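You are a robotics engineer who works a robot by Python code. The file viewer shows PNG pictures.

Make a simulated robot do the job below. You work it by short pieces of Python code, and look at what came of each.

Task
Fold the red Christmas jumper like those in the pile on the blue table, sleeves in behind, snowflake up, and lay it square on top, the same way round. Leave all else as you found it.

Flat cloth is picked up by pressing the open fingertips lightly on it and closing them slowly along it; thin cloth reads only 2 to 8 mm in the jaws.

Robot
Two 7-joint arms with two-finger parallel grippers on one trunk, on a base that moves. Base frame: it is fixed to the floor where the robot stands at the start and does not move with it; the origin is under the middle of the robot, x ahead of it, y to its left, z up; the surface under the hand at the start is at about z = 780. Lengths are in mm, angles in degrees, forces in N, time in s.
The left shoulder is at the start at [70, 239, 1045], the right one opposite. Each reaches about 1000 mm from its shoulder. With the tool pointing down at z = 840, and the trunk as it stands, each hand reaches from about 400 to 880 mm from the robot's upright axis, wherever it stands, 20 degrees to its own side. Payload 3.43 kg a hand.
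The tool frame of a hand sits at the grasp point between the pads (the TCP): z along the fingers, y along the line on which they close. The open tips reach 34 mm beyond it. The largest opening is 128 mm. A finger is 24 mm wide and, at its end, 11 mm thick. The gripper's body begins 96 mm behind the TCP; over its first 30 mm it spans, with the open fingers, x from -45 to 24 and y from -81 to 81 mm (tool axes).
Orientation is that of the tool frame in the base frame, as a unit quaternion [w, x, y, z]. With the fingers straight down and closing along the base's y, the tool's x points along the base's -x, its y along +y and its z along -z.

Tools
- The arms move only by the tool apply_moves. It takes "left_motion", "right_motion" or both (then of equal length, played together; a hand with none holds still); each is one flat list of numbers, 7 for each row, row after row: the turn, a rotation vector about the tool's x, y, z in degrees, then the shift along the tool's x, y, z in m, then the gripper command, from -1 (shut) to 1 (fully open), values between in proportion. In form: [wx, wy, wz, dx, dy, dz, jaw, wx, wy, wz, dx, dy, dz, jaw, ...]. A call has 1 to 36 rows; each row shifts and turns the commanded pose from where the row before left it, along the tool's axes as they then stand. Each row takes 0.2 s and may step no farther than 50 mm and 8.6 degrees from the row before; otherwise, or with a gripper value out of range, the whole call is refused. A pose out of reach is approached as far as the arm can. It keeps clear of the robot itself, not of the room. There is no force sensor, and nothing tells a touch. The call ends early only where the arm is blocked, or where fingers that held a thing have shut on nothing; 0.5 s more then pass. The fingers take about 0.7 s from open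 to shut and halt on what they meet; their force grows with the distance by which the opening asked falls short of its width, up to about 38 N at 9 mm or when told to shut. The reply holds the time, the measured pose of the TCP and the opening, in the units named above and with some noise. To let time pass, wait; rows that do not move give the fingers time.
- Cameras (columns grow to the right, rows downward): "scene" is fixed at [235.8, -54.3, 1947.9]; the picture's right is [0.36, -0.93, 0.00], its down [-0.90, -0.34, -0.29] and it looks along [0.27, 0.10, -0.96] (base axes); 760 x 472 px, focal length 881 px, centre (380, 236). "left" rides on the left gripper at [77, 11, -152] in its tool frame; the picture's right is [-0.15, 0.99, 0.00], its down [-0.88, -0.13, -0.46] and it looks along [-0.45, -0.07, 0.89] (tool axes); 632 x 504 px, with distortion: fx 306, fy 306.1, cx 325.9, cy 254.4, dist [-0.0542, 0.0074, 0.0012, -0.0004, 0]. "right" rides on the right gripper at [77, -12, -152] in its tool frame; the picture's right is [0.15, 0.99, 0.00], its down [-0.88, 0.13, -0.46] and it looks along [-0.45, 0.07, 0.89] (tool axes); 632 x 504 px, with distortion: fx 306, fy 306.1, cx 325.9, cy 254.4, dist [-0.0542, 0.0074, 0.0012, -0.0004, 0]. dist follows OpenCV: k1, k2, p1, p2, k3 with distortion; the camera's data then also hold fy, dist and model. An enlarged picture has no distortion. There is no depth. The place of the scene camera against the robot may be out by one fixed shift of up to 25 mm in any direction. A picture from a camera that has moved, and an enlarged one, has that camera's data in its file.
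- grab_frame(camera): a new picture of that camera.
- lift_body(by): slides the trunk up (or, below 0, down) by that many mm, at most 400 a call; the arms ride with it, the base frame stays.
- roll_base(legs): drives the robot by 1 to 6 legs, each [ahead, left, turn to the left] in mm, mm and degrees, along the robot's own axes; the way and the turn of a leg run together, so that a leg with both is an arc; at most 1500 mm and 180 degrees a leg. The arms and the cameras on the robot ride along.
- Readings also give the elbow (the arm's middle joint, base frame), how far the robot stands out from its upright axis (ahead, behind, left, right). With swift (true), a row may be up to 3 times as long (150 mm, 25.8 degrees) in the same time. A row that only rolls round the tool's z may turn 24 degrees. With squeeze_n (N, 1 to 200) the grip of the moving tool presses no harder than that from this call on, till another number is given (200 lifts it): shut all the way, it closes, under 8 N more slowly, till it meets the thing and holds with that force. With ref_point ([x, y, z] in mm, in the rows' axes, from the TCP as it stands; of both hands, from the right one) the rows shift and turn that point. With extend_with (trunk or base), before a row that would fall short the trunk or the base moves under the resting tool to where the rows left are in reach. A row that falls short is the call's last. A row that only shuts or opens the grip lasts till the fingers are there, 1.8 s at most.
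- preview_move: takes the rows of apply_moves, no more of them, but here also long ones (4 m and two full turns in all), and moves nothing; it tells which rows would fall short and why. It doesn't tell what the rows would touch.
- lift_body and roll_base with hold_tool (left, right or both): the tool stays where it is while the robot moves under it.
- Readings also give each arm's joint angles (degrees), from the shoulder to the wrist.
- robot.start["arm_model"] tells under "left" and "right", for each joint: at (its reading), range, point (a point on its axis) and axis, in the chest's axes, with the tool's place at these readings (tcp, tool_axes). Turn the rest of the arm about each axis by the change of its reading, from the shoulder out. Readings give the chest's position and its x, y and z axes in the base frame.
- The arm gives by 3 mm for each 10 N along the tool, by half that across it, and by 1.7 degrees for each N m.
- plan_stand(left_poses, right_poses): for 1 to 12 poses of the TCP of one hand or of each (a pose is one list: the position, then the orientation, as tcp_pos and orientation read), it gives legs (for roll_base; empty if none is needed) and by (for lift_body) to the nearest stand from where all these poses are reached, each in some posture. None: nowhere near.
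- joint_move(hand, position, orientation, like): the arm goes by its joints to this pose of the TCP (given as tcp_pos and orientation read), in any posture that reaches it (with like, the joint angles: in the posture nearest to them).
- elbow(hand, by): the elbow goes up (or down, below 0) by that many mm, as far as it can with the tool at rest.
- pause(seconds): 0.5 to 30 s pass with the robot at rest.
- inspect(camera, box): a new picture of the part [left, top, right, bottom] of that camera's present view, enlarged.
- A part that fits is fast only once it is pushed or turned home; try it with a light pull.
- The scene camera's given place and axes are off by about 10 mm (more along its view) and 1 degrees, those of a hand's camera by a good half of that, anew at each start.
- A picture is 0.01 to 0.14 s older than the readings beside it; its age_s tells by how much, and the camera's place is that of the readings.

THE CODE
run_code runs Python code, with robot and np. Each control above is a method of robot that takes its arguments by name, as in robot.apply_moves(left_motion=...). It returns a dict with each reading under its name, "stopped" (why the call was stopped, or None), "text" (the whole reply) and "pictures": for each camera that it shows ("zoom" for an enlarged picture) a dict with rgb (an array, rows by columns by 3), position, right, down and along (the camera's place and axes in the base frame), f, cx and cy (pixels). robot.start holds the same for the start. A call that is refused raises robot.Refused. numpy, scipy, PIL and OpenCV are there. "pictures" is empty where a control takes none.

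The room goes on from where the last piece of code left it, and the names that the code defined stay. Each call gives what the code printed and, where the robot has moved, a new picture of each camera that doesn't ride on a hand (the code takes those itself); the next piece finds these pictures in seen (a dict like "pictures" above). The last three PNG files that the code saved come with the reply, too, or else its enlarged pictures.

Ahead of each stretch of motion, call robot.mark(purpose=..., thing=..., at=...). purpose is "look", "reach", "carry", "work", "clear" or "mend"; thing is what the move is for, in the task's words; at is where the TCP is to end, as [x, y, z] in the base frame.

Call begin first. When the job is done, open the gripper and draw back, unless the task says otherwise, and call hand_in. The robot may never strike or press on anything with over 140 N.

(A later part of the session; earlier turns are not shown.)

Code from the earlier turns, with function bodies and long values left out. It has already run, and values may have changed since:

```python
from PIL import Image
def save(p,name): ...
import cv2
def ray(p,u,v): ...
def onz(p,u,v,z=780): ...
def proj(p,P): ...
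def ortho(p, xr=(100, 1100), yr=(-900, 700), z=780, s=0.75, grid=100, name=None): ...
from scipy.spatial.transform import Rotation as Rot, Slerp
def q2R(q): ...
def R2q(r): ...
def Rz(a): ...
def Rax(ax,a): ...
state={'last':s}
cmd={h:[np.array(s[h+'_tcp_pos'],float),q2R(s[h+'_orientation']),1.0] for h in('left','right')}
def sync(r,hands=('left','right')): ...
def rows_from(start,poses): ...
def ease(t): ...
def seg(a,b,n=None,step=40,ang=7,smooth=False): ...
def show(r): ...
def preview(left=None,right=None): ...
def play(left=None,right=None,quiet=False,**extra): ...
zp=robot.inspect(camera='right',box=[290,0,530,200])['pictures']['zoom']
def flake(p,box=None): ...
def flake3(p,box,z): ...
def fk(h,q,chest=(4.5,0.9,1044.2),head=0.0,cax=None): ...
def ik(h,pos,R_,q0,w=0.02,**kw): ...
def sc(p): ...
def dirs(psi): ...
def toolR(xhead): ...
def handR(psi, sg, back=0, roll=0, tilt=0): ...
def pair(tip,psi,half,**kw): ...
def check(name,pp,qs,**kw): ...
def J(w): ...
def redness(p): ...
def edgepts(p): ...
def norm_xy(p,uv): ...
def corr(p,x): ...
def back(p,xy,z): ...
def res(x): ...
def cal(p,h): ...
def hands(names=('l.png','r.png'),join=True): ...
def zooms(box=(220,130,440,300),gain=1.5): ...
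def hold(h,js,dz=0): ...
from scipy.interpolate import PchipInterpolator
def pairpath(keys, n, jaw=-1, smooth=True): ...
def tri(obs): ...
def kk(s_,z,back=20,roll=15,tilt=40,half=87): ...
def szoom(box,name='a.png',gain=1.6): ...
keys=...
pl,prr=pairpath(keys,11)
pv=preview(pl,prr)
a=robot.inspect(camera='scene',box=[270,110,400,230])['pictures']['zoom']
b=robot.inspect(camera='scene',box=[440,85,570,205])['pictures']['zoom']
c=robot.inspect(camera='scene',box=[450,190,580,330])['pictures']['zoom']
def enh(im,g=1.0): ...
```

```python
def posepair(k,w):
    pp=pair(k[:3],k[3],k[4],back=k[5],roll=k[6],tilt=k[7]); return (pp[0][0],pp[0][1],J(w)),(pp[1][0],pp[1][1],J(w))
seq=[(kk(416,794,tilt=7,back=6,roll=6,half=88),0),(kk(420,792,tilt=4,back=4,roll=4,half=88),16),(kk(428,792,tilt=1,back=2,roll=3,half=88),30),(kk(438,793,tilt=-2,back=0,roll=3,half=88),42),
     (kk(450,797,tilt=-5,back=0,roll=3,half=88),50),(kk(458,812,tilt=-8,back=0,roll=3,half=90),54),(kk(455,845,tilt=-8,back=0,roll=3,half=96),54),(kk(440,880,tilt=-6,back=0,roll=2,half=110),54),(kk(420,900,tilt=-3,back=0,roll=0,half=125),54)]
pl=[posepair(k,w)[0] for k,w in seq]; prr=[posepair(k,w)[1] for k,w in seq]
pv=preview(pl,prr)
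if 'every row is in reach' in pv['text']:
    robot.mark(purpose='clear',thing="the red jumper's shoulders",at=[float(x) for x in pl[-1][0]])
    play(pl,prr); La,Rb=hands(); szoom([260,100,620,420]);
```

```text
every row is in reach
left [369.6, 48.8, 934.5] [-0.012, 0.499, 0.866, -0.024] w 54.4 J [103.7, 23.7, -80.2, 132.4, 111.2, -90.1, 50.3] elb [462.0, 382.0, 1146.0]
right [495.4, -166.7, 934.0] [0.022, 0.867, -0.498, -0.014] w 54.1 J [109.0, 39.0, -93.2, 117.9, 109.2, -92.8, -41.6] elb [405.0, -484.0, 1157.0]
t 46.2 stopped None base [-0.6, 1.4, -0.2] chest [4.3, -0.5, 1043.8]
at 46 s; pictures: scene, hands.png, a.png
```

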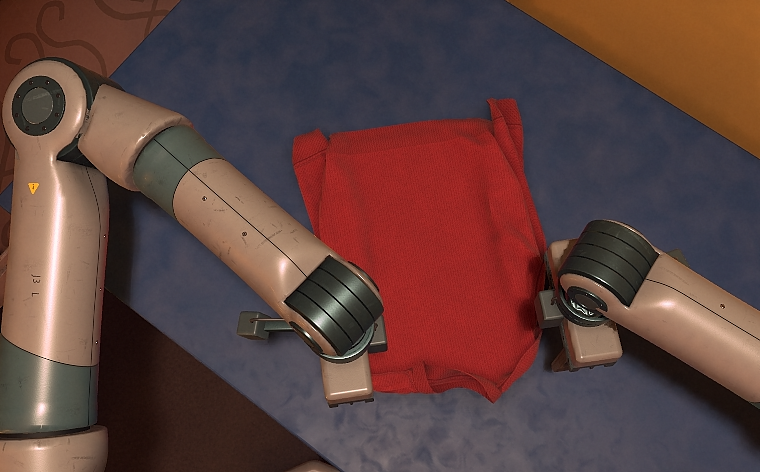

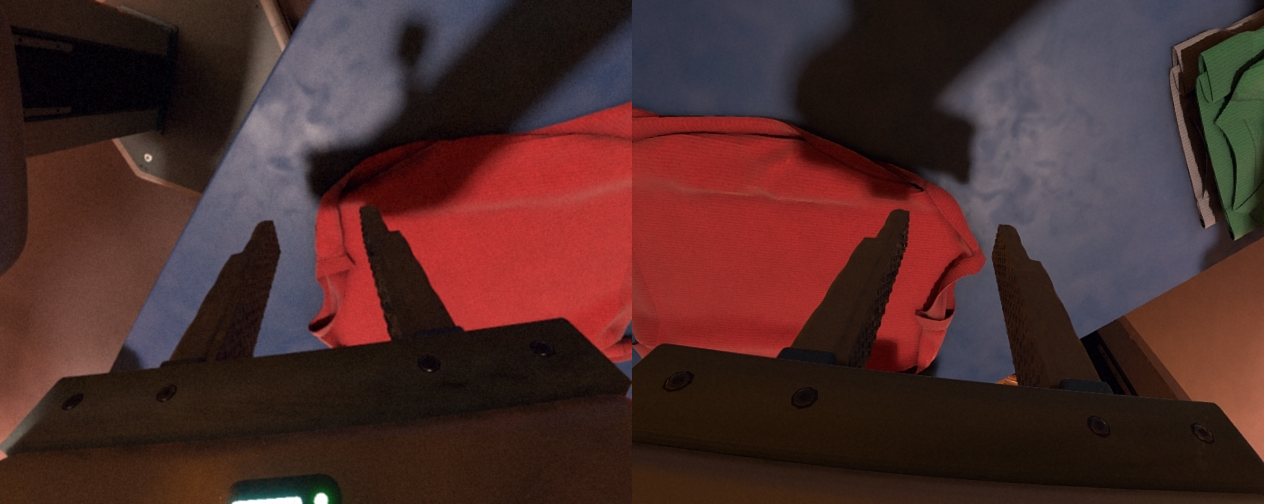

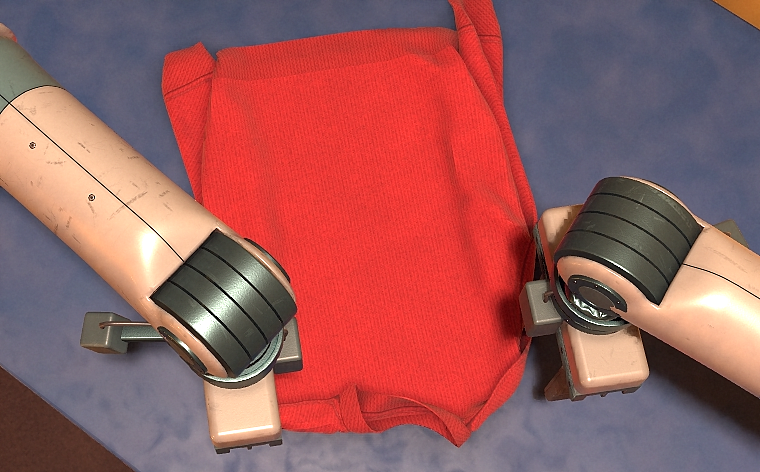

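```python
def hz(lbox,rbox,name='b.png',g=1.25):
    b=robot.inspect(camera='left',box=list(lbox))['pictures']['zoom']
    c=robot.inspect(camera='right',box=list(rbox))['pictures']['zoom']
    Image.fromarray(np.hstack([enh(b['rgb'],g),enh(c['rgb'],g)])).save(name); return b,c
hz([280,120,520,350],[170,130,400,380])
zpile2=robot.inspect(camera='right',box=[500,0,632,250])['pictures']['zoom']; Rpile2=Rb
c=robot.inspect(camera='right',box=[0,80,260,260])['pictures']['zoom']
Image.fromarray(np.hstack([enh(c['rgb'],1.2),np.clip(zpile2['rgb']*1.4,0,255).astype(np.uint8)])).save('c.png')
Ssave=cal(seen['scene'],'scene')
def jortho(p,org,psi,sr=(-80,420),ar=(-250,250),z=790,sc_=2.0,name=None,e=True,grid=50):
    # picture up = +s (psi), left = +a
    eb,ea=dirs(psi); ss=np.arange(sr[1],sr[0],-1/sc_); aa=np.arange(ar[1],ar[0],-1/sc_)
    S_,A_=np.meshgrid(ss,aa,indexing='ij'); P=np.array([org[0],org[1],z])+S_[...,None]*eb+A_[...,None]*ea
    uv=np.nan_to_num(proj(p,P),nan=-10).astype(np.float32)
    im=cv2.remap(np.ascontiguousarray(p['rgb']),uv[...,0],uv[...,1],cv2.INTER_CUBIC)
    if e: im=enh(im,1.25)
    ov=im.copy()
    for x in range(int(np.ceil(sr[0]/grid))*grid,sr[1]+1,grid):
        r_=int(round((sr[1]-x)*sc_)); cv2.line(ov,(0,r_),(im.shape[1],r_),(255,255,255),1)
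    for y in range(int(np.ceil(ar[0]/grid))*grid,ar[1]+1,grid):
        c_=int(round((ar[1]-y)*sc_)); cv2.line(ov,(c_,0),(c_,im.shape[0]),(255,255,255),1)
    im=cv2.addWeighted(ov,0.22,im,0.78,0)
    for x in range(int(np.ceil(sr[0]/grid))*grid,sr[1]+1,grid): cv2.putText(im,str(x),(2,int((sr[1]-x)*sc_)-2),0,0.45,(255,255,0),1)
    for y in range(int(np.ceil(ar[0]/grid))*grid,ar[1]+1,grid): cv2.putText(im,str(y),(int((ar[1]-y)*sc_)+2,12),0,0.45,(0,255,255),1)
    if name: Image.fromarray(im).save(name)
    return im
ORG=np.array([436,-57.]); PSI=30
zz=robot.inspect(camera='scene',box=[200,80,680,420])['pictures']['zoom']
jortho(cal(zz,'scene'),ORG,PSI,name='o.png',z=792);
```

```text
at 46 s; pictures: b.png, c.png, o.png
```

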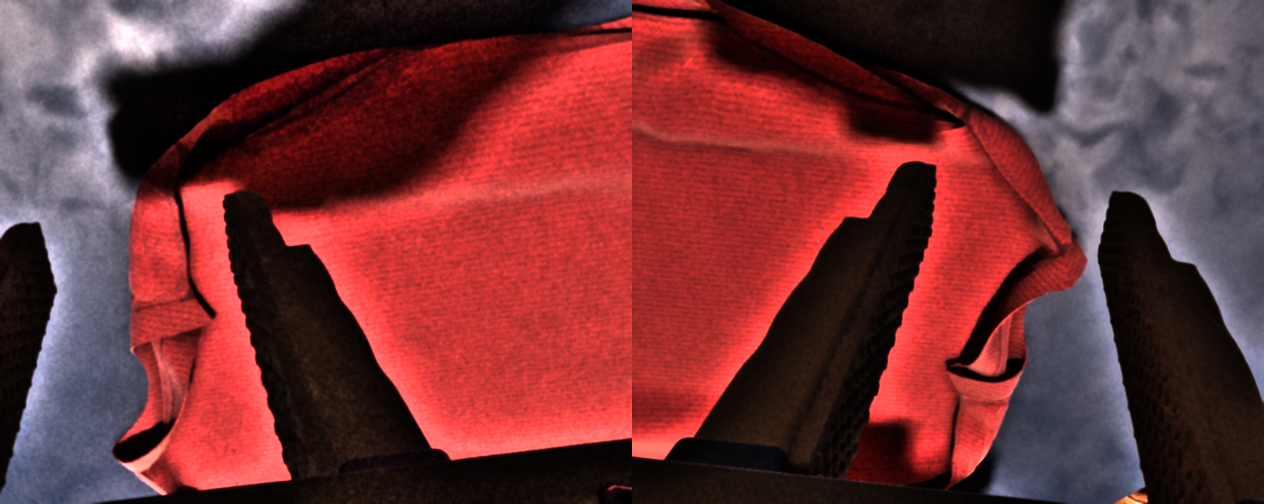

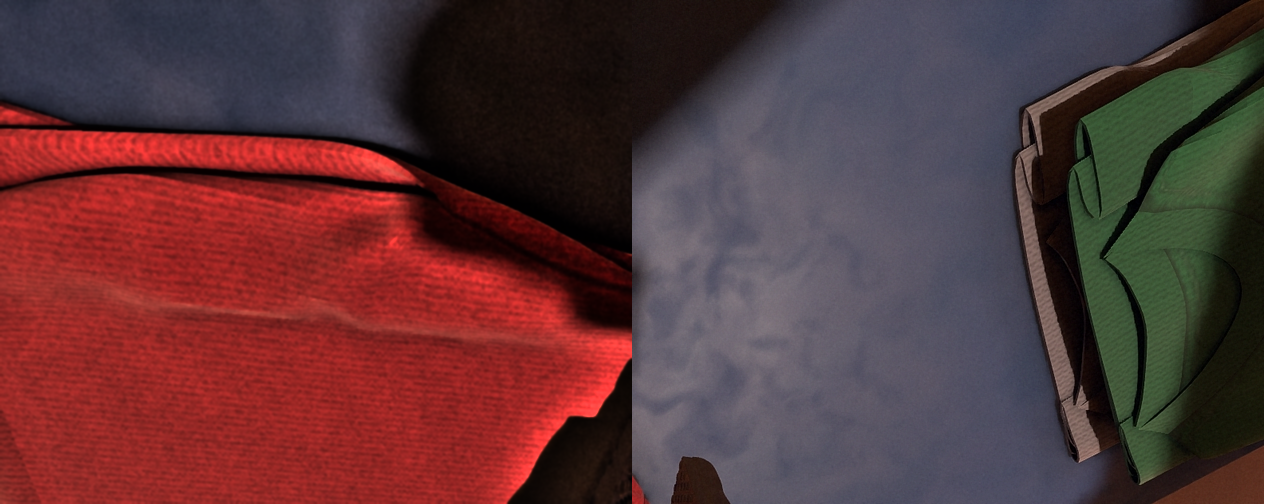

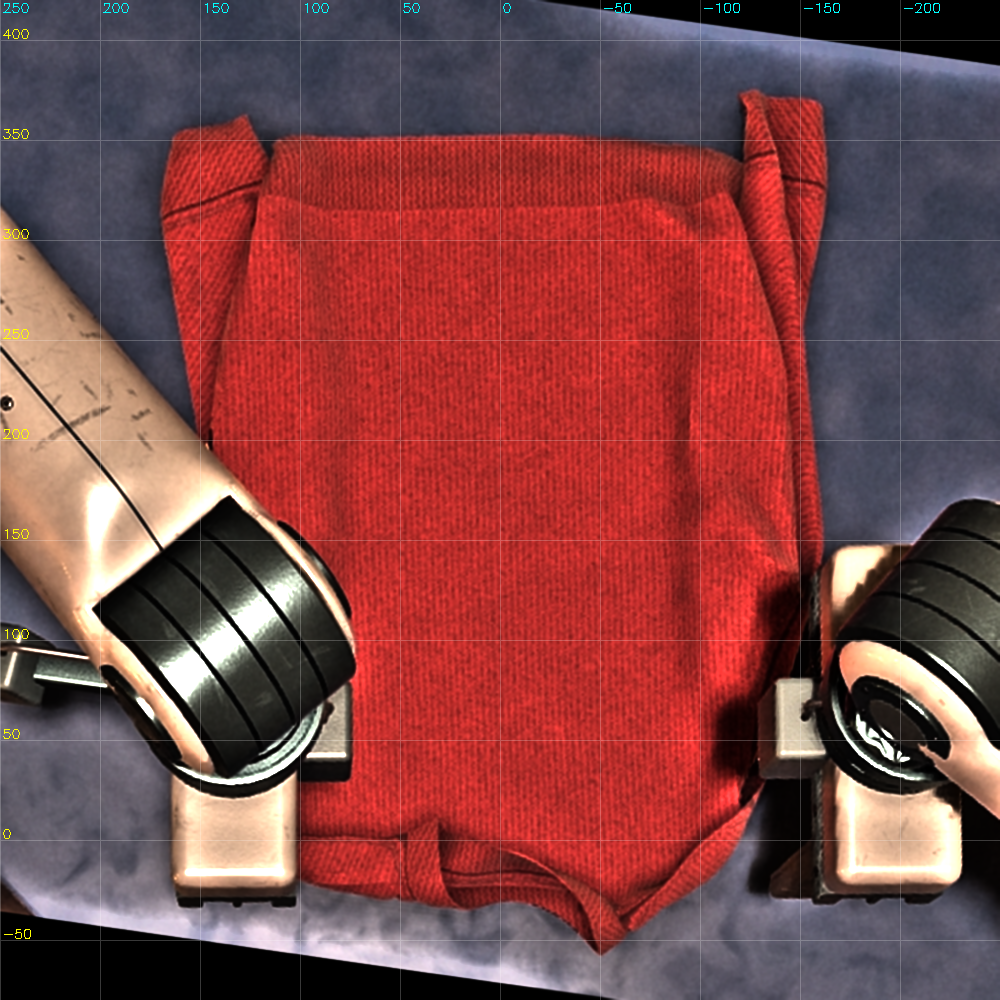

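```python
a=jortho(cal(La,'left'),ORG,PSI,sr=(-70,260),ar=(-20,220),z=795,sc_=2.6)
b=jortho(cal(Rb,'right'),ORG,PSI,sr=(-70,260),ar=(-220,20),z=795,sc_=2.6)
Image.fromarray(np.hstack([a,b])).save('o.png')
P1=cal(zp,'right'); P2=cal(zpile2,'right')
for nm,u1,u2 in[('far collar tip',(422,338),(1103-632,259)),('near collar tip',(495,115),(1140-632,426)),('green hem near corner',(536,18),(1140-632,484)),('green hem far corner',(383,454),(1079-632,122)),('beige near',(544,73),(1080-632,461)),('beige far',(382,471),(1024-632,108))]:
    print(nm,tri([(P1,u1),(P2,u2)]))
```

```text
far collar tip (array([ 357.3, -357.4,  821.4]), [0.6, 0.6])
near collar tip (array([ 269.2, -328.7,  823.8]), [0.8, 0.8])
green hem near corner (array([ 235.3, -313.6,  822.3]), [0.7, 0.7])
green hem far corner (array([ 411.4, -376.4,  820.1]), [0.0, 0.0])
beige near (array([ 247.3, -307.1,  796.8]), [0.8, 0.8])
beige far (array([ 420.6, -378.6,  793. ]), [0.5, 0.5])
at 46 s; pictures: o.png
```

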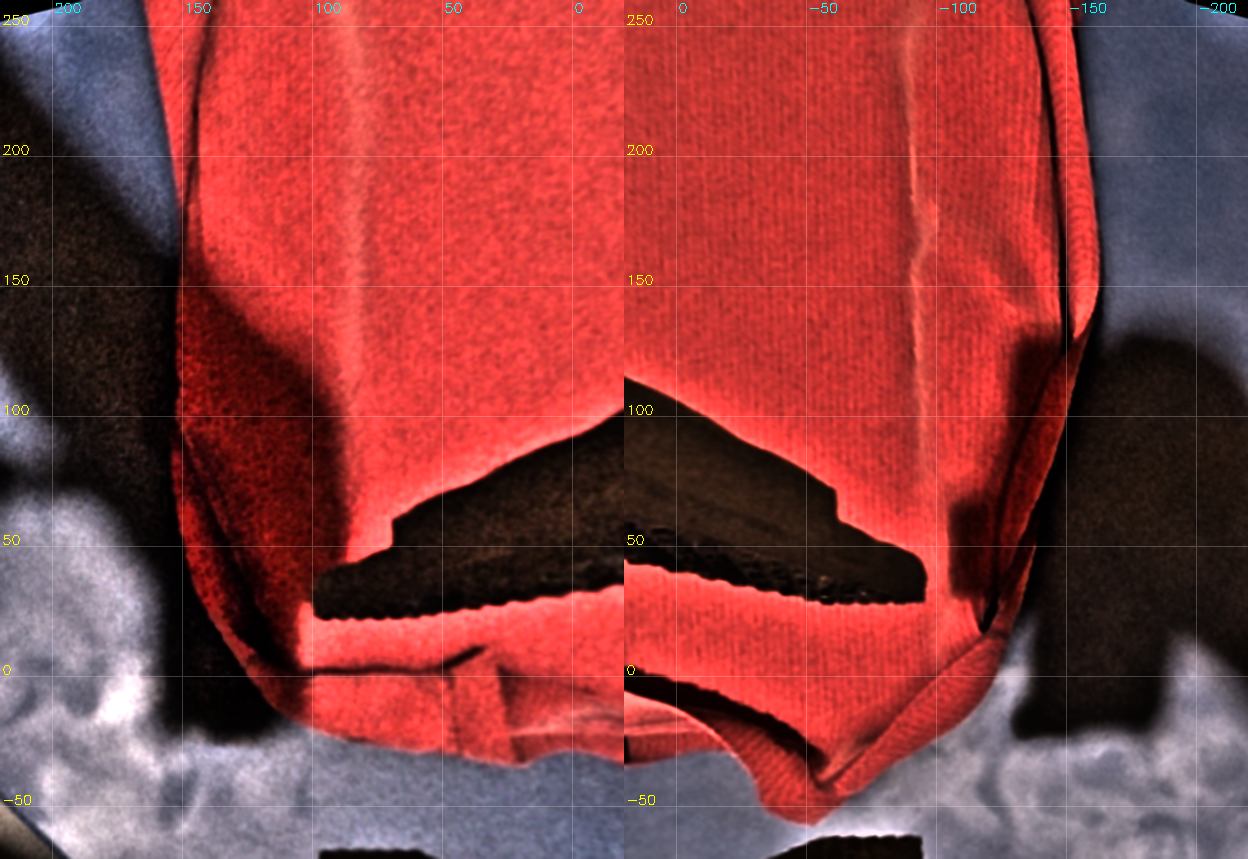

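```python
def W(s_,a_,z): 
    eb,ea=dirs(PSI); return np.array([ORG[0],ORG[1],z])+s_*eb+a_*ea
def sideR(far,lean=0,yaw=0,splay=0):
    # closes along a; camera away from the other hand; lean>0: wrist toward +a; splay: wrist away from other hand
    eb,ea=dirs(PSI)
    return Rax(eb,-lean)*Rax(ea,splay if far else -splay)*toolR(PSI+(0 if far else 180)+yaw)
def tipP(s_,a_,z,R_,w): 
    return (W(s_,a_,z)-R_.apply([0,0,34]),R_,J(w) if w>0 else -1.0)
def spheres(h,p,R_,q):
    S_=[]
    for y in np.linspace(-62,62,7):
        for z in(-116,-140): S_.append((np.array([0,y,z]),27))
    S_+=[(np.array([-33,0,-140]),22),(np.array([80,11 if h=='left' else -11,-165]),32),(np.array([50,0,-178]),18),(np.array([0,0,-185]),46),(np.array([0,0,-236]),64)]
    for z in(-80,-50,-20,15): 
        for y in(-20,20): S_.append((np.array([0,y,z]),18))
    C=[p+R_.apply(c) for c,_ in S_]; Rr=[r_ for _,r_ in S_]
    pts=fk(h,q,chest=state['last']['chest position'],cax=state['last']['chest axes'])[2]
    for t in np.linspace(0.12,1,9): C.append(pts[5]+(pts[4]-pts[5])*t*1.3); Rr.append(52)
    C.append(pts[3]); Rr.append(72)
    return np.array(C),np.array(Rr)
def clearance(pl,pr,verbose=True,q0=None):
    r=state['last']; q=q0 or [np.array(r['left_joint angles']),np.array(r['right_joint angles'])]; out=[]
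    for i,(a,b) in enumerate(zip(pl,pr)):
        es=[]
        for k,(h,x) in enumerate((('left',a),('right',b))):
            q[k],e=ik(h,x[0],x[1],q[k],chest=r['chest position'],cax=r['chest axes']); es.append(e)
        C1,R1_=spheres('left',a[0],a[1],q[0]); C2,R2_=spheres('right',b[0],b[1],q[1])
        d=(np.linalg.norm(C1[:,None]-C2[None],axis=2)-R1_[:,None]-R2_[None]).min(); out.append(d)
        if verbose: print(i,'gap',round(d),'err',np.round(es,1),q[0].round(),q[1].round(),'low',round(min((C1[:14,2]-R1_[:14]).min(),(C2[:14,2]-R2_[:14]).min())))
    return min(out),q
def spline(keys,n,smooth=0.6,w=None):
    # keys: list of (pos,R,jaw), first = start
    P=np.array([k[0] for k in keys]); Rs=Rot.concatenate([k[1] for k in keys]); js=[k[2] for k in keys]
    if w is None: w=np.linalg.norm(np.diff(P,axis=0),axis=1)+5*np.degrees((Rs[:-1].inv()*Rs[1:]).magnitude())+1e-3
    d=np.r_[0,np.cumsum(w)]; d=d/d[-1]
    from scipy.interpolate import CubicSpline
    f=PchipInterpolator(d,P); sl=Slerp(d,Rs); out=[]
    for i in range(1,n+1):
        t=i/n; t=min(1,(1-smooth)*t+smooth*ease(t)); out.append((f(t),sl(t),float(np.interp(t,d,js))))
    return out
def maxstep(h,path):
    a=np.array(rows_from(cmd[h],path)).reshape(-1,7); return np.linalg.norm(a[:,3:6],axis=1).max().round(4)*1000,np.linalg.norm(a[:,:3],axis=1).max().round(1)
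hl=tipP(272,-136,835,sideR(True,-12),40); hr=tipP(68,-128,835,sideR(False,-12),28)
midl=(np.array([590,105,935.]),sideR(True,-4,45),J(46)); midr=(np.array([520,-185,920.]),sideR(False,-6,42),J(40))
pl=spline([tuple(cmd['left']),midl,hl],15,w=[1,1]); prr=spline([tuple(cmd['right']),midr,hr],15,w=[1,1])
print(maxstep('left',pl),maxstep('right',prr))
d,q=clearance(pl,prr)
clearance([tipP(272,-90,825,sideR(True,15),0),tipP(272,-55,805,sideR(True,42),0)],[tipP(68,-90,825,sideR(False,15),0),tipP(68,-55,805,sideR(False,42),0)],q0=q)
preview(pl,prr);
```

```text
(np.float64(36.3), np.float64(7.8)) (np.float64(13.4), np.float64(8.3))
0 gap 127 err [0. 0.] [102.  26. -80. 130. 110. -92.  43.] [109.  39. -94. 117. 109. -93. -39.] low 1019
1 gap 134 err [0. 0.] [101.  28. -80. 127. 110. -94.  34.] [109.  40. -94. 117. 109. -92. -36.] low 1019
2 gap 142 err [0. 0.] [100.  29. -80. 123. 108. -97.  23.] [109.  41. -95. 116. 110. -91. -31.] low 1018
3 gap 151 err [0. 0.] [ 99.  30. -81. 118. 107. -99.  11.] [109.  42. -95. 116. 110. -90. -26.] low 1016
4 gap 159 err [0. 0.] [  99.   29.  -81.  112.  105. -101.   -1.] [109.  42. -96. 115. 110. -89. -20.] low 1013
5 gap 166 err [0. 0.] [  98.   28.  -81.  106.  103. -103.  -14.] [109.  43. -97. 115. 110. -88. -13.] low 1010
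6 gap 173 err [0. 0.] [  98.   27.  -82.  100.  100. -104.  -27.] [109.  43. -97. 114. 110. -86.  -6.] low 1006
7 gap 178 err [0. 0.] [  98.   24.  -82.   92.   99. -105.  -39.] [109.  43. -98. 113. 110. -85.   0.] low 1000
8 gap 171 err [0. 0.] [  97.   20.  -83.   84.   97. -106.  -52.] [109.  43. -99. 112. 110. -84.   6.] low 993
9 gap 155 err [0. 0.] [  97.   16.  -84.   75.   95. -106.  -63.] [ 108.   42. -100.  110.  111.  -83.   12.] low 983
10 gap 135 err [0. 0.] [  96.   10.  -86.   66.   94. -106.  -74.] [ 107.   41. -101.  109.  111.  -82.   18.] low 973
11 gap 114 err [0. 0.] [  96.    4.  -87.   55.   92. -106.  -85.] [ 107.   40. -101.  108.  111.  -80.   23.] low 964
12 gap 96 err [0. 0.] [  95.   -3.  -88.   44.   91. -105.  -96.] [ 106.   39. -102.  107.  111.  -79.   28.] low 955
13 gap 84 err [0. 0.] [  95.  -11.  -90.   30.   89. -105. -107.] [ 105.   38. -102.  106.  111.  -78.   31.] low 947
14 gap 57 err [3. 0.] [  95.  -21.  -92.   10.   88. -104. -120.] [ 105.   37. -103.  105.  111.  -77.   34.] low 942
0 gap 76 err [0. 0.] [ 87.  17. -79.  78.  85. -85. -90.] [ 111.   20. -110.  113.   96.  -84.   59.] low 927
1 gap 76 err [0. 0.] [ 73.  36. -70. 101.  77. -59. -88.] [ 112.   -2. -118.  112.   92.  -97.   77.] low 848
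every row is in reach
at 46 s; pictures: scene
```

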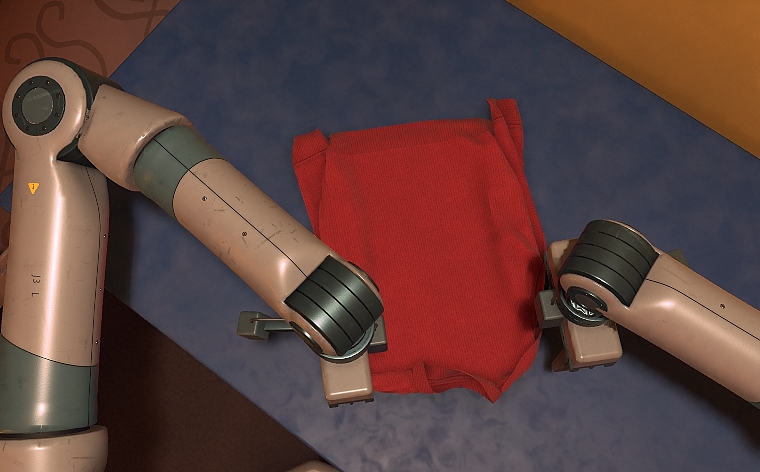

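```python
hl=tipP(268,-134,830,sideR(True,-6),40); hr=tipP(68,-128,830,sideR(False,-10),28)
pl=spline([tuple(cmd['left']),midl,hl],14,w=[1,1]); prr=spline([tuple(cmd['right']),midr,hr],14,w=[1,1],smooth=0.5)
print(maxstep('left',pl),maxstep('right',prr))
d,q=clearance(pl,prr,verbose=False); print(d,q[0].round(),q[1].round())
if maxstep('left',pl)[1]>8.6 or maxstep('right',prr)[1]>8.6:
    pl=spline([tuple(cmd['left']),midl,hl],15,w=[1,1]); prr=spline([tuple(cmd['right']),midr,hr],15,w=[1,1],smooth=0.5)
pv=preview(pl,prr)
if 'every row is in reach' in pv['text'] and d>30:
    robot.mark(purpose='reach',thing="the red jumper's right side and sleeve",at=[float(x) for x in hl[0]])
    play(pl,prr); La,Rb=hands(); hz([190,40,470,330],[170,60,450,350]);
```

```text
(np.float64(38.199999999999996), np.float64(8.3)) (np.float64(14.6), np.float64(8.6))
72.41759802338714 [  94.   -7.  -88.   38.   89. -100. -105.] [ 105.   37. -103.  106.  109.  -77.   36.]
every row is in reach
left [736.2, -42.9, 864.7] [-0.05, 0.965, 0.258, -0.015] w 41.5 J [94.9, -6.3, -89.9, 40.6, 92.2, -99.1, -103.2] elb [491.0, 160.0, 1081.0]
right [561.8, -138.2, 863.1] [-0.024, -0.259, 0.962, 0.084] w 29.1 J [105.7, 36.7, -103.6, 106.6, 108.9, -76.7, 36.1] elb [421.0, -470.0, 1136.0]
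t 49.6 stopped None base [-0.6, 1.4, -0.2] chest [5.0, -1.1, 1044.5]
at 50 s; pictures: scene, hands.png, b.png
```

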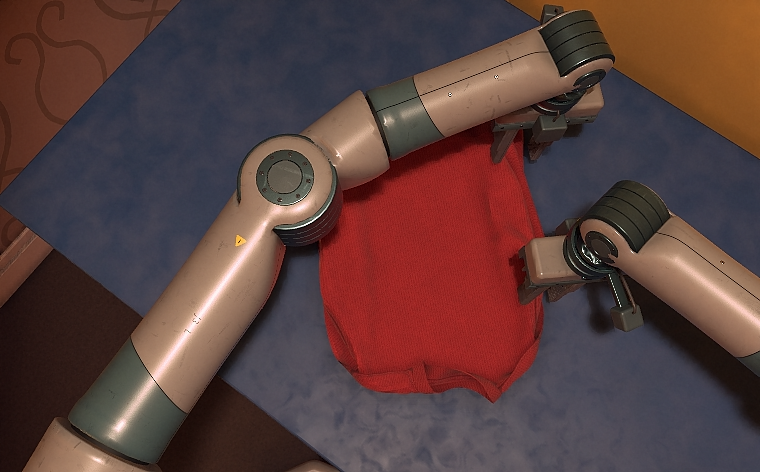

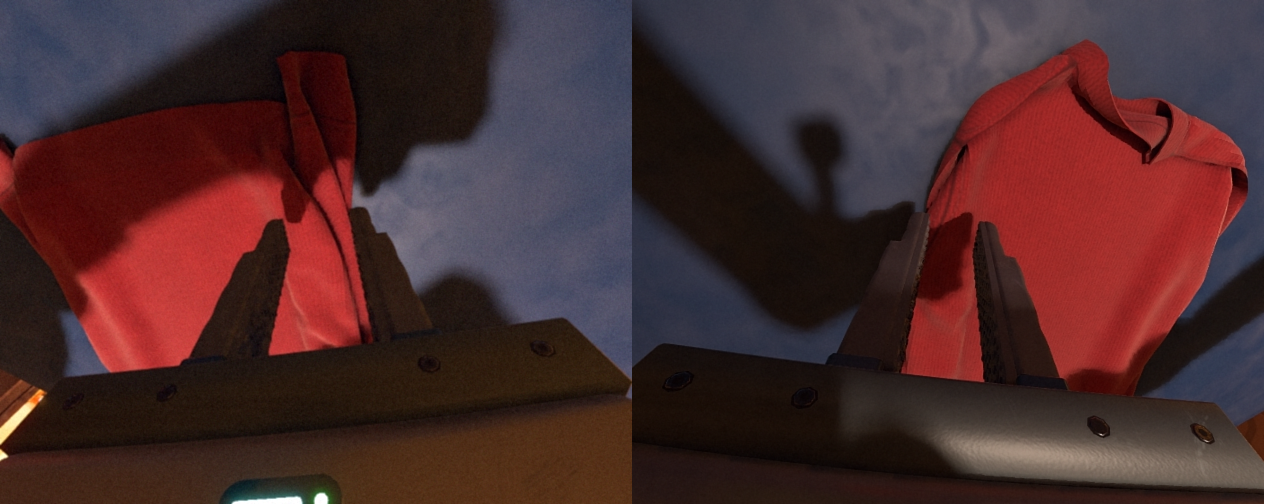

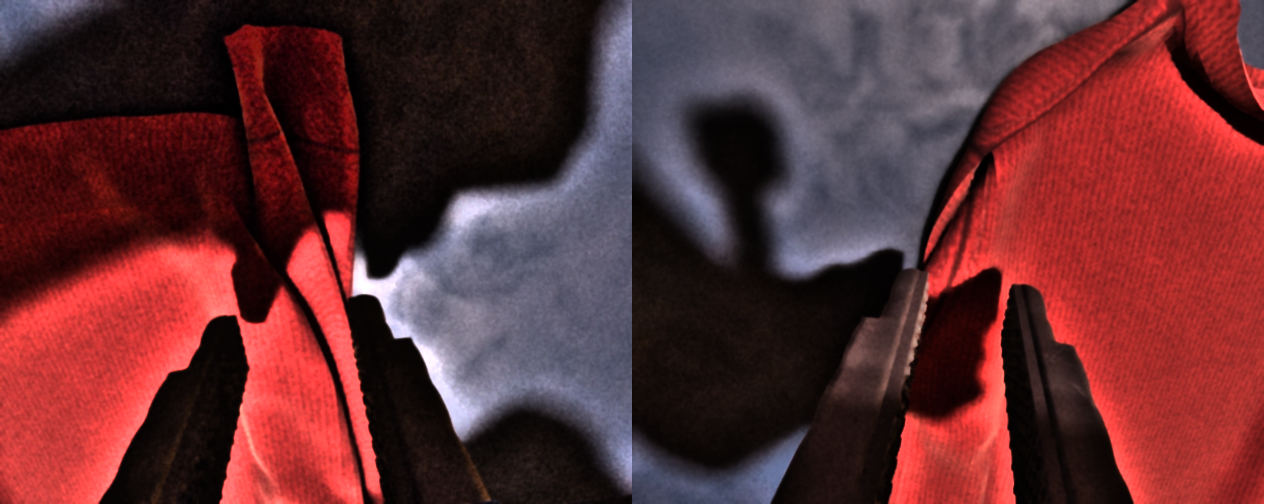

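```python
def jbox(im,sr,ar,sc_,s_,a_,w,along='a',col=(0,255,0)):
    for sg in(1,-1):
        if along=='a': pts=[(s_+ds,a_+sg*da) for ds,da in((-12,w/2),(12,w/2),(12,w/2+11),(-12,w/2+11))]
        else: pts=[(s_+sg*da,a_+ds) for ds,da in((-12,w/2),(12,w/2),(12,w/2+11),(-12,w/2+11))]
        cv2.polylines(im,[np.array([[(ar[1]-a)*sc_,(sr[1]-s0)*sc_] for s0,a in pts],np.int32)],True,col,1)
zl=robot.inspect(camera='left',box=[190,40,470,340])['pictures']['zoom']; zr=robot.inspect(camera='right',box=[190,40,470,380])['pictures']['zoom']
a=jortho(cal(zl,'left'),ORG,PSI,sr=(180,390),ar=(-200,-50),z=793,sc_=4,grid=25); jbox(a,(180,390),(-200,-50),4,268,-134,41)
b=jortho(cal(zr,'right'),ORG,PSI,sr=(-60,150),ar=(-200,-50),z=793,sc_=4,grid=25); jbox(b,(-60,150),(-200,-50),4,68,-128,29)
Image.fromarray(np.hstack([a,b])).save('o.png')
def toJ(X):
    eb,ea=dirs(PSI); d=np.array(X,float)-[ORG[0],ORG[1],0]; return np.array([d@eb,d@ea,d[2]]).round(1)
for nm,u1,u2 in[('cuff inner',(489,99),(278,57)),('cuff outer',(515,100),(345,56)),('rib corner',(489,135),(279,167))]:
    X,e=tri([(Ssave,u1),(cal(La,'left'),u2)]); print(nm,toJ(X),e)
```

```text
cuff inner [ 370.4 -121.8  799.5] [0.3, 0.3]
cuff outer [ 365.9 -161.5  792.6] [1.2, 1.2]
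rib corner [ 307.3 -110.2  813. ] [1.5, 1.5]
at 50 s; pictures: o.png
```

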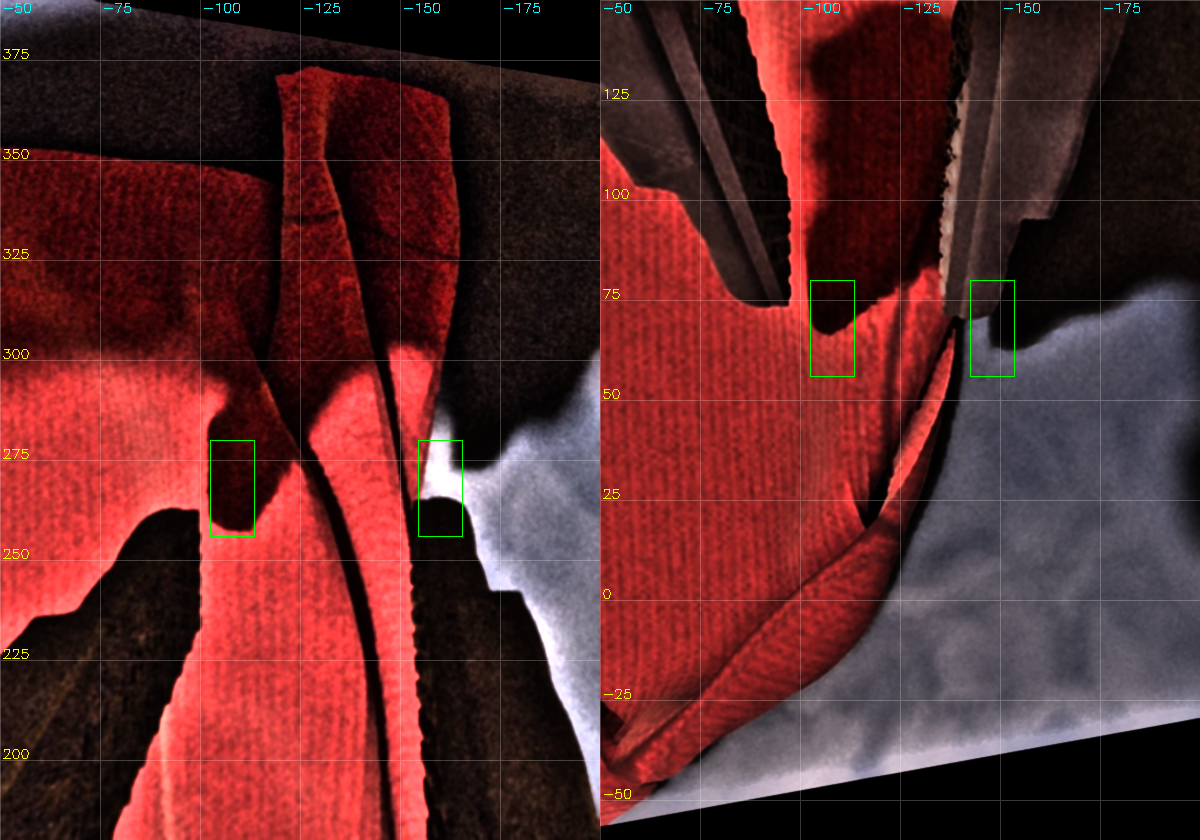

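```python
RL=sideR(True,-6); RR=sideR(False,-10)
gl=tipP(266,-136,785.5,RL,41); gr=tipP(68,-131,785.5,RR,29)
robot.mark(purpose='reach',thing="the red jumper's right side and sleeve",at=[float(x) for x in gl[0]])
play(seg(cmd['left'],gl,n=5,smooth=True),seg(cmd['right'],gr,n=5,smooth=True))
print(gl[0],gr[0])
La,Rb=hands(); zooms((200,110,460,310),1.6);
```

```text
left [736.3, -46.0, 820.2] [-0.05, 0.964, 0.259, -0.014] w 41.5 J [92.4, -6.3, -93.1, 41.2, 92.7, -95.1, -102.6] elb [492.0, 160.0, 1059.0]
right [563.5, -141.5, 819.4] [-0.023, -0.26, 0.962, 0.084] w 29.1 J [102.6, 36.8, -106.0, 106.9, 105.4, -73.1, 35.8] elb [425.0, -471.0, 1114.0]
t 51.6 stopped None base [-0.6, 1.4, -0.2] chest [5.1, -1.3, 1043.4]
[736.13974128 -44.85728127 819.31374444] [ 563.34174648 -141.56237482  818.9834636 ]
at 52 s; pictures: scene, hands.png, zooms.png
```

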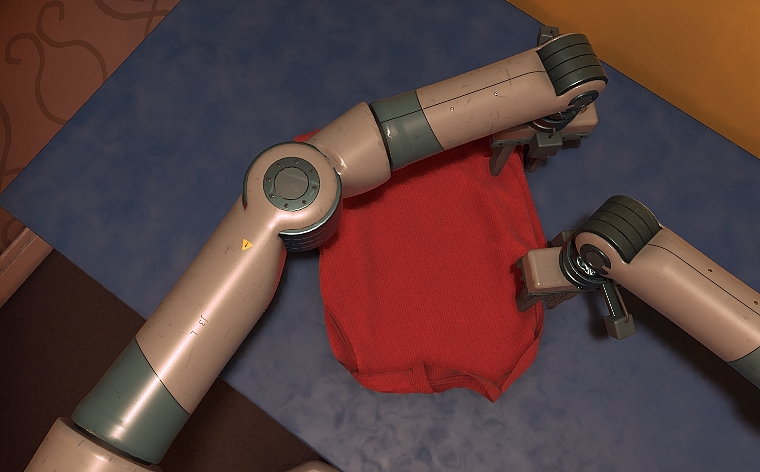

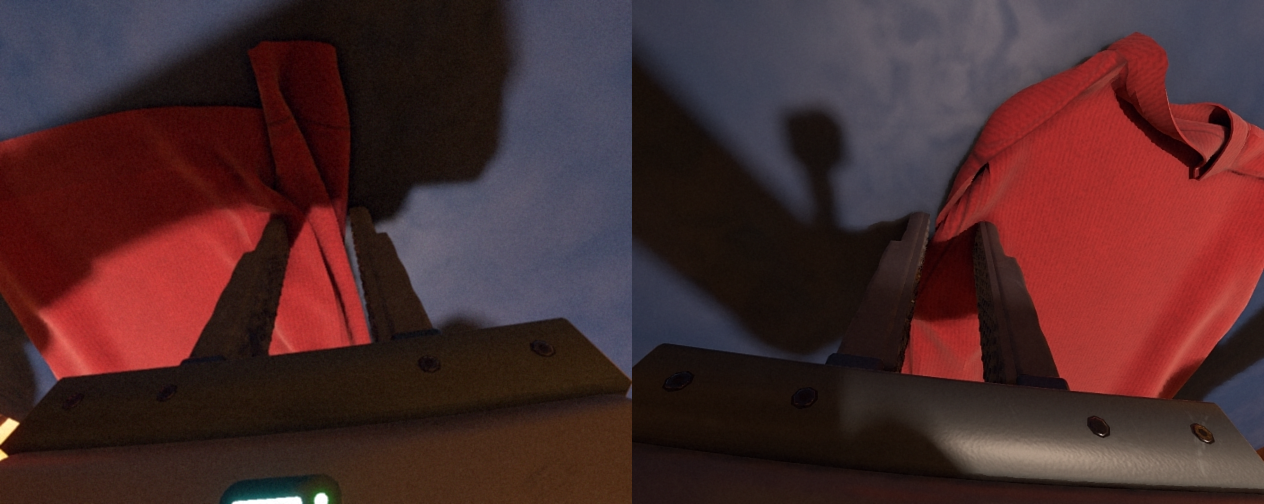

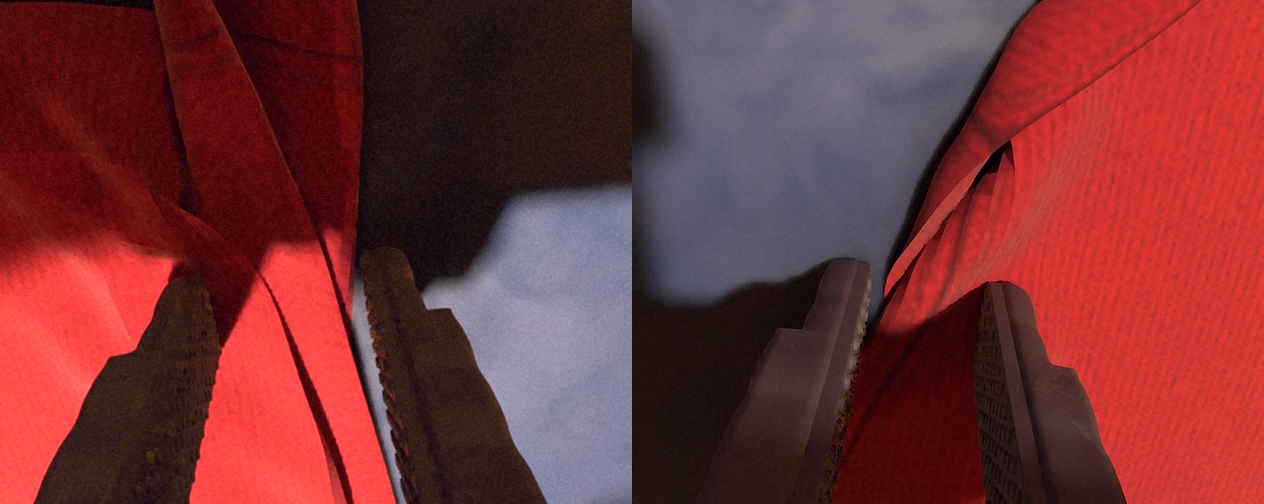

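```python
n=6
pl=[tipP(266,-136+8*(i+1)/n,785.0,RL,41-(41-5)*(i+1)/n) for i in range(n)]+[tipP(266,-127.5,785.0,RL,0),tipP(266,-127.5,785.3,RL,0)]
prr=[tipP(68,-131+7*(i+1)/n,785.0,RR,29-(29-5)*(i+1)/n) for i in range(n)]+[tipP(68,-123.5,785.0,RR,0),tipP(68,-123.5,785.3,RR,0)]
play(pl,prr)
La,Rb=hands(); zooms((200,90,460,290),1.6);
```

```text
left [730.9, -38.8, 821.4] [-0.052, 0.964, 0.259, -0.01] w 7.5 J [92.5, -4.2, -93.0, 45.4, 92.4, -95.2, -100.3] elb [494.0, 175.0, 1060.0]
right [559.9, -135.3, 819.8] [-0.023, -0.259, 0.962, 0.087] w 6.3 J [102.5, 36.3, -105.7, 107.3, 105.4, -72.9, 36.7] elb [427.0, -468.0, 1114.0]
t 58.4 stopped None base [-0.6, 1.4, -0.2] chest [4.6, -1.4, 1043.4]
at 58 s; pictures: scene, hands.png, zooms.png
```

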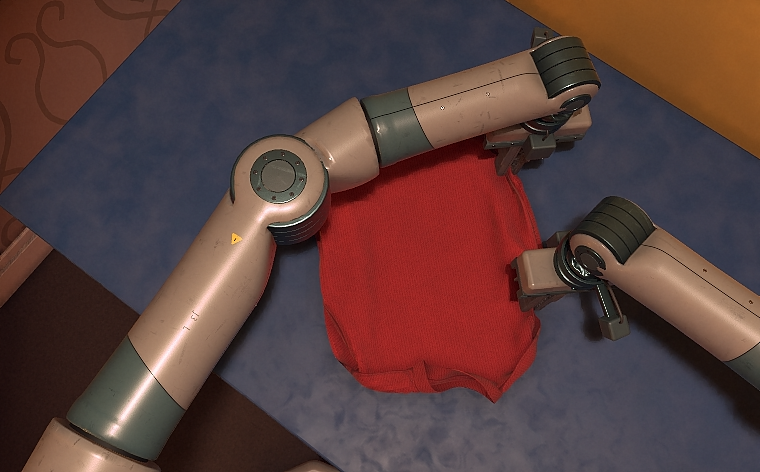

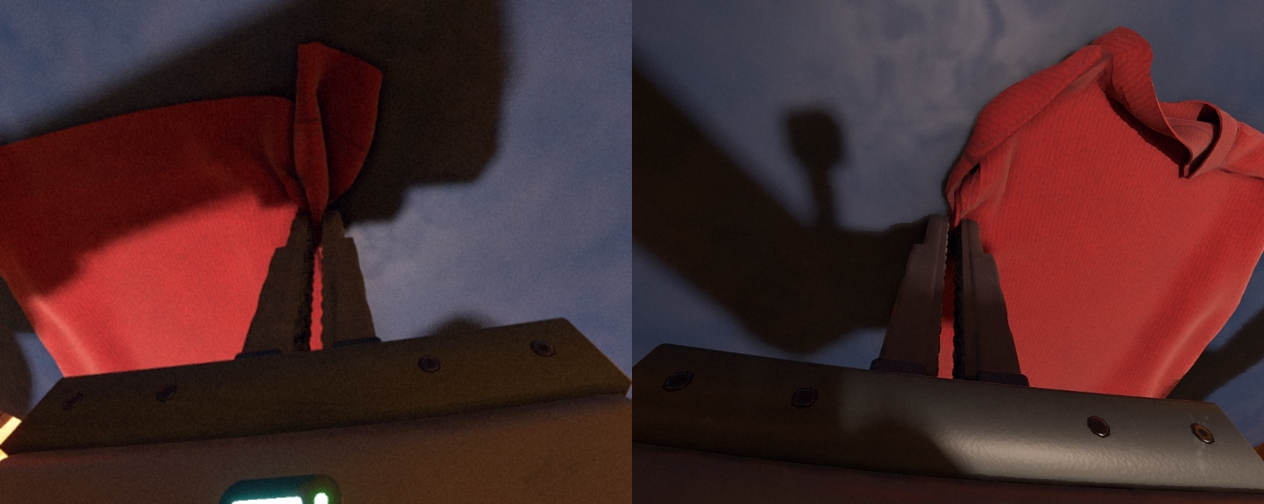

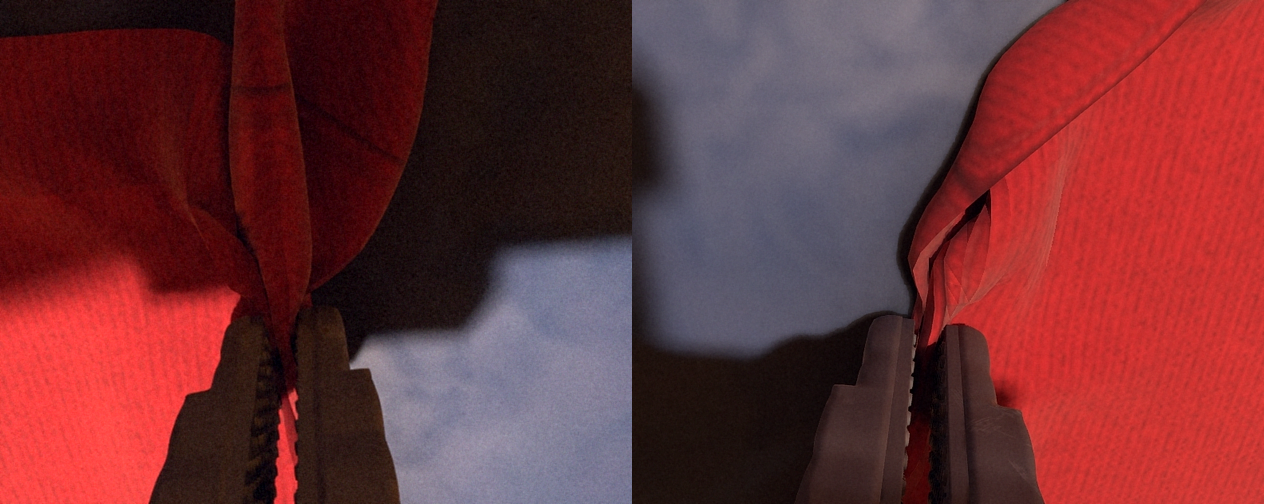

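```python
kl=[tuple(cmd['left']),tipP(266,-118,810,sideR(True,2),0),tipP(266,-88,832,sideR(True,14),0)]
kr=[tuple(cmd['right']),tipP(68,-115,808,sideR(False,-1),0),tipP(68,-88,828,sideR(False,14),0)]
pl=spline(kl,6); prr=spline(kr,6); print(maxstep('left',pl),maxstep('right',prr))
robot.mark(purpose='work',thing="the red jumper's right side and sleeve (fold in)",at=[float(x) for x in pl[-1][0]])
play(pl,prr)
La,Rb=hands(); szoom([380,70,620,420]);
```

```text
(np.float64(14.7), np.float64(4.2)) (np.float64(13.799999999999999), np.float64(5.1))
left [705.6, 6.6, 865.8] [0.116, 0.958, 0.259, 0.031] w 7.0 J [92.3, 17.4, -85.0, 79.7, 90.3, -82.0, -87.5] elb [488.0, 337.0, 1063.0]
right [535.0, -91.6, 861.2] [0.031, -0.258, 0.959, -0.116] w 5.8 J [112.3, 20.9, -109.5, 114.2, 97.4, -83.7, 58.9] elb [455.0, -363.0, 1189.0]
t 60.8 stopped None base [-0.6, 1.4, -0.2] chest [5.0, -0.1, 1043.4]
at 61 s; pictures: scene, hands.png, a.png
```

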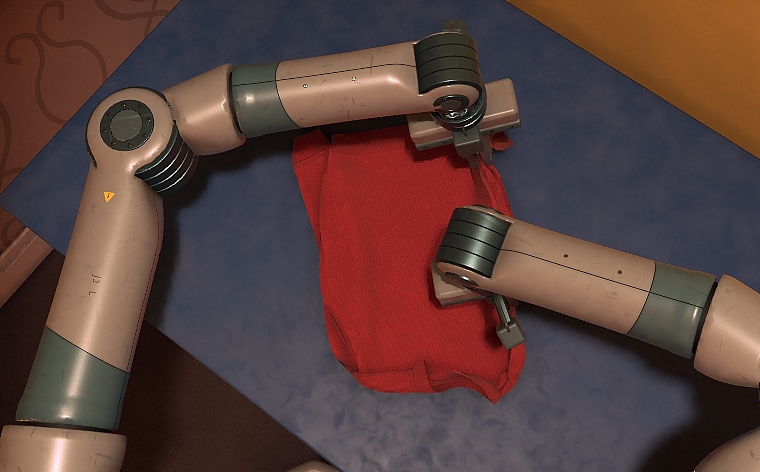

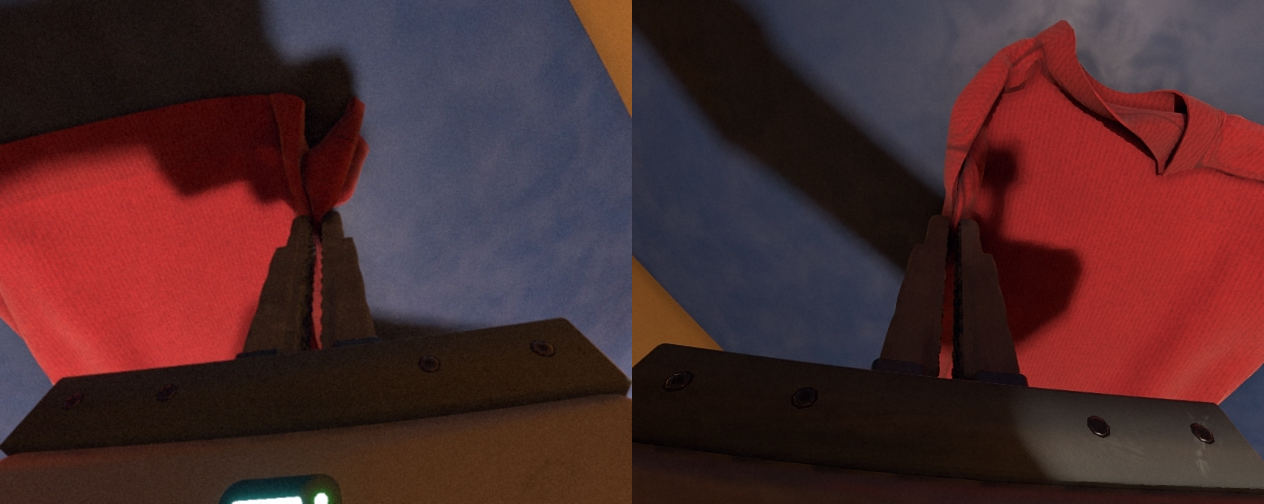

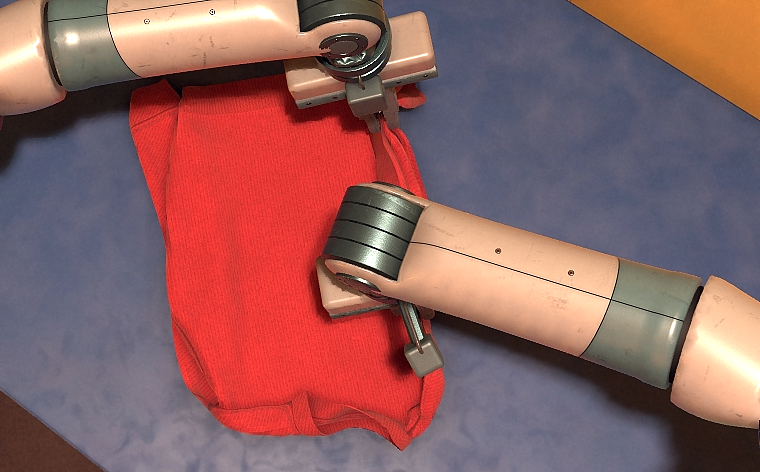

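```python
kl=[tuple(cmd['left']),tipP(267,-62,824,sideR(True,28,3),0),tipP(268,-45,803,sideR(True,42,6),0)]
kr=[tuple(cmd['right']),tipP(67,-64,820,sideR(False,28),0),tipP(67,-49,802,sideR(False,42),0)]
pl=spline(kl,6); prr=spline(kr,6); print(maxstep('left',pl),maxstep('right',prr))
print(clearance(pl,prr,verbose=False)[0])
pv=preview(pl,prr)
if 'every row is in reach' in pv['text']:
    robot.mark(purpose='work',thing="the red jumper's right side and sleeve (fold in)",at=[float(x) for x in pl[-1][0]])
    play(pl,prr)
    La,Rb=hands()
    zz=robot.inspect(camera='scene',box=[200,80,680,420])['pictures']['zoom']
    jortho(cal(zz,'scene'),ORG,PSI,ar=(-200,200),name='o.png',z=792);
```

```text
(np.float64(14.200000000000001), np.float64(6.1)) (np.float64(13.299999999999999), np.float64(6.0))
70.83807850376428
every row is in reach
left [679.0, 57.7, 829.0] [0.351, 0.889, 0.287, 0.073] w 6.6 J [78.4, 38.4, -79.0, 103.5, 78.8, -53.7, -79.6] elb [420.0, 481.0, 979.0]
right [507.2, -44.9, 827.3] [0.093, -0.242, 0.902, -0.345] w 5.6 J [112.7, -3.2, -119.0, 112.5, 92.8, -95.7, 78.5] elb [469.0, -187.0, 1194.0]
t 63.4 stopped None base [-0.6, 1.4, -0.2] chest [4.6, 1.3, 1043.6]
at 63 s; pictures: scene, hands.png, o.png
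```

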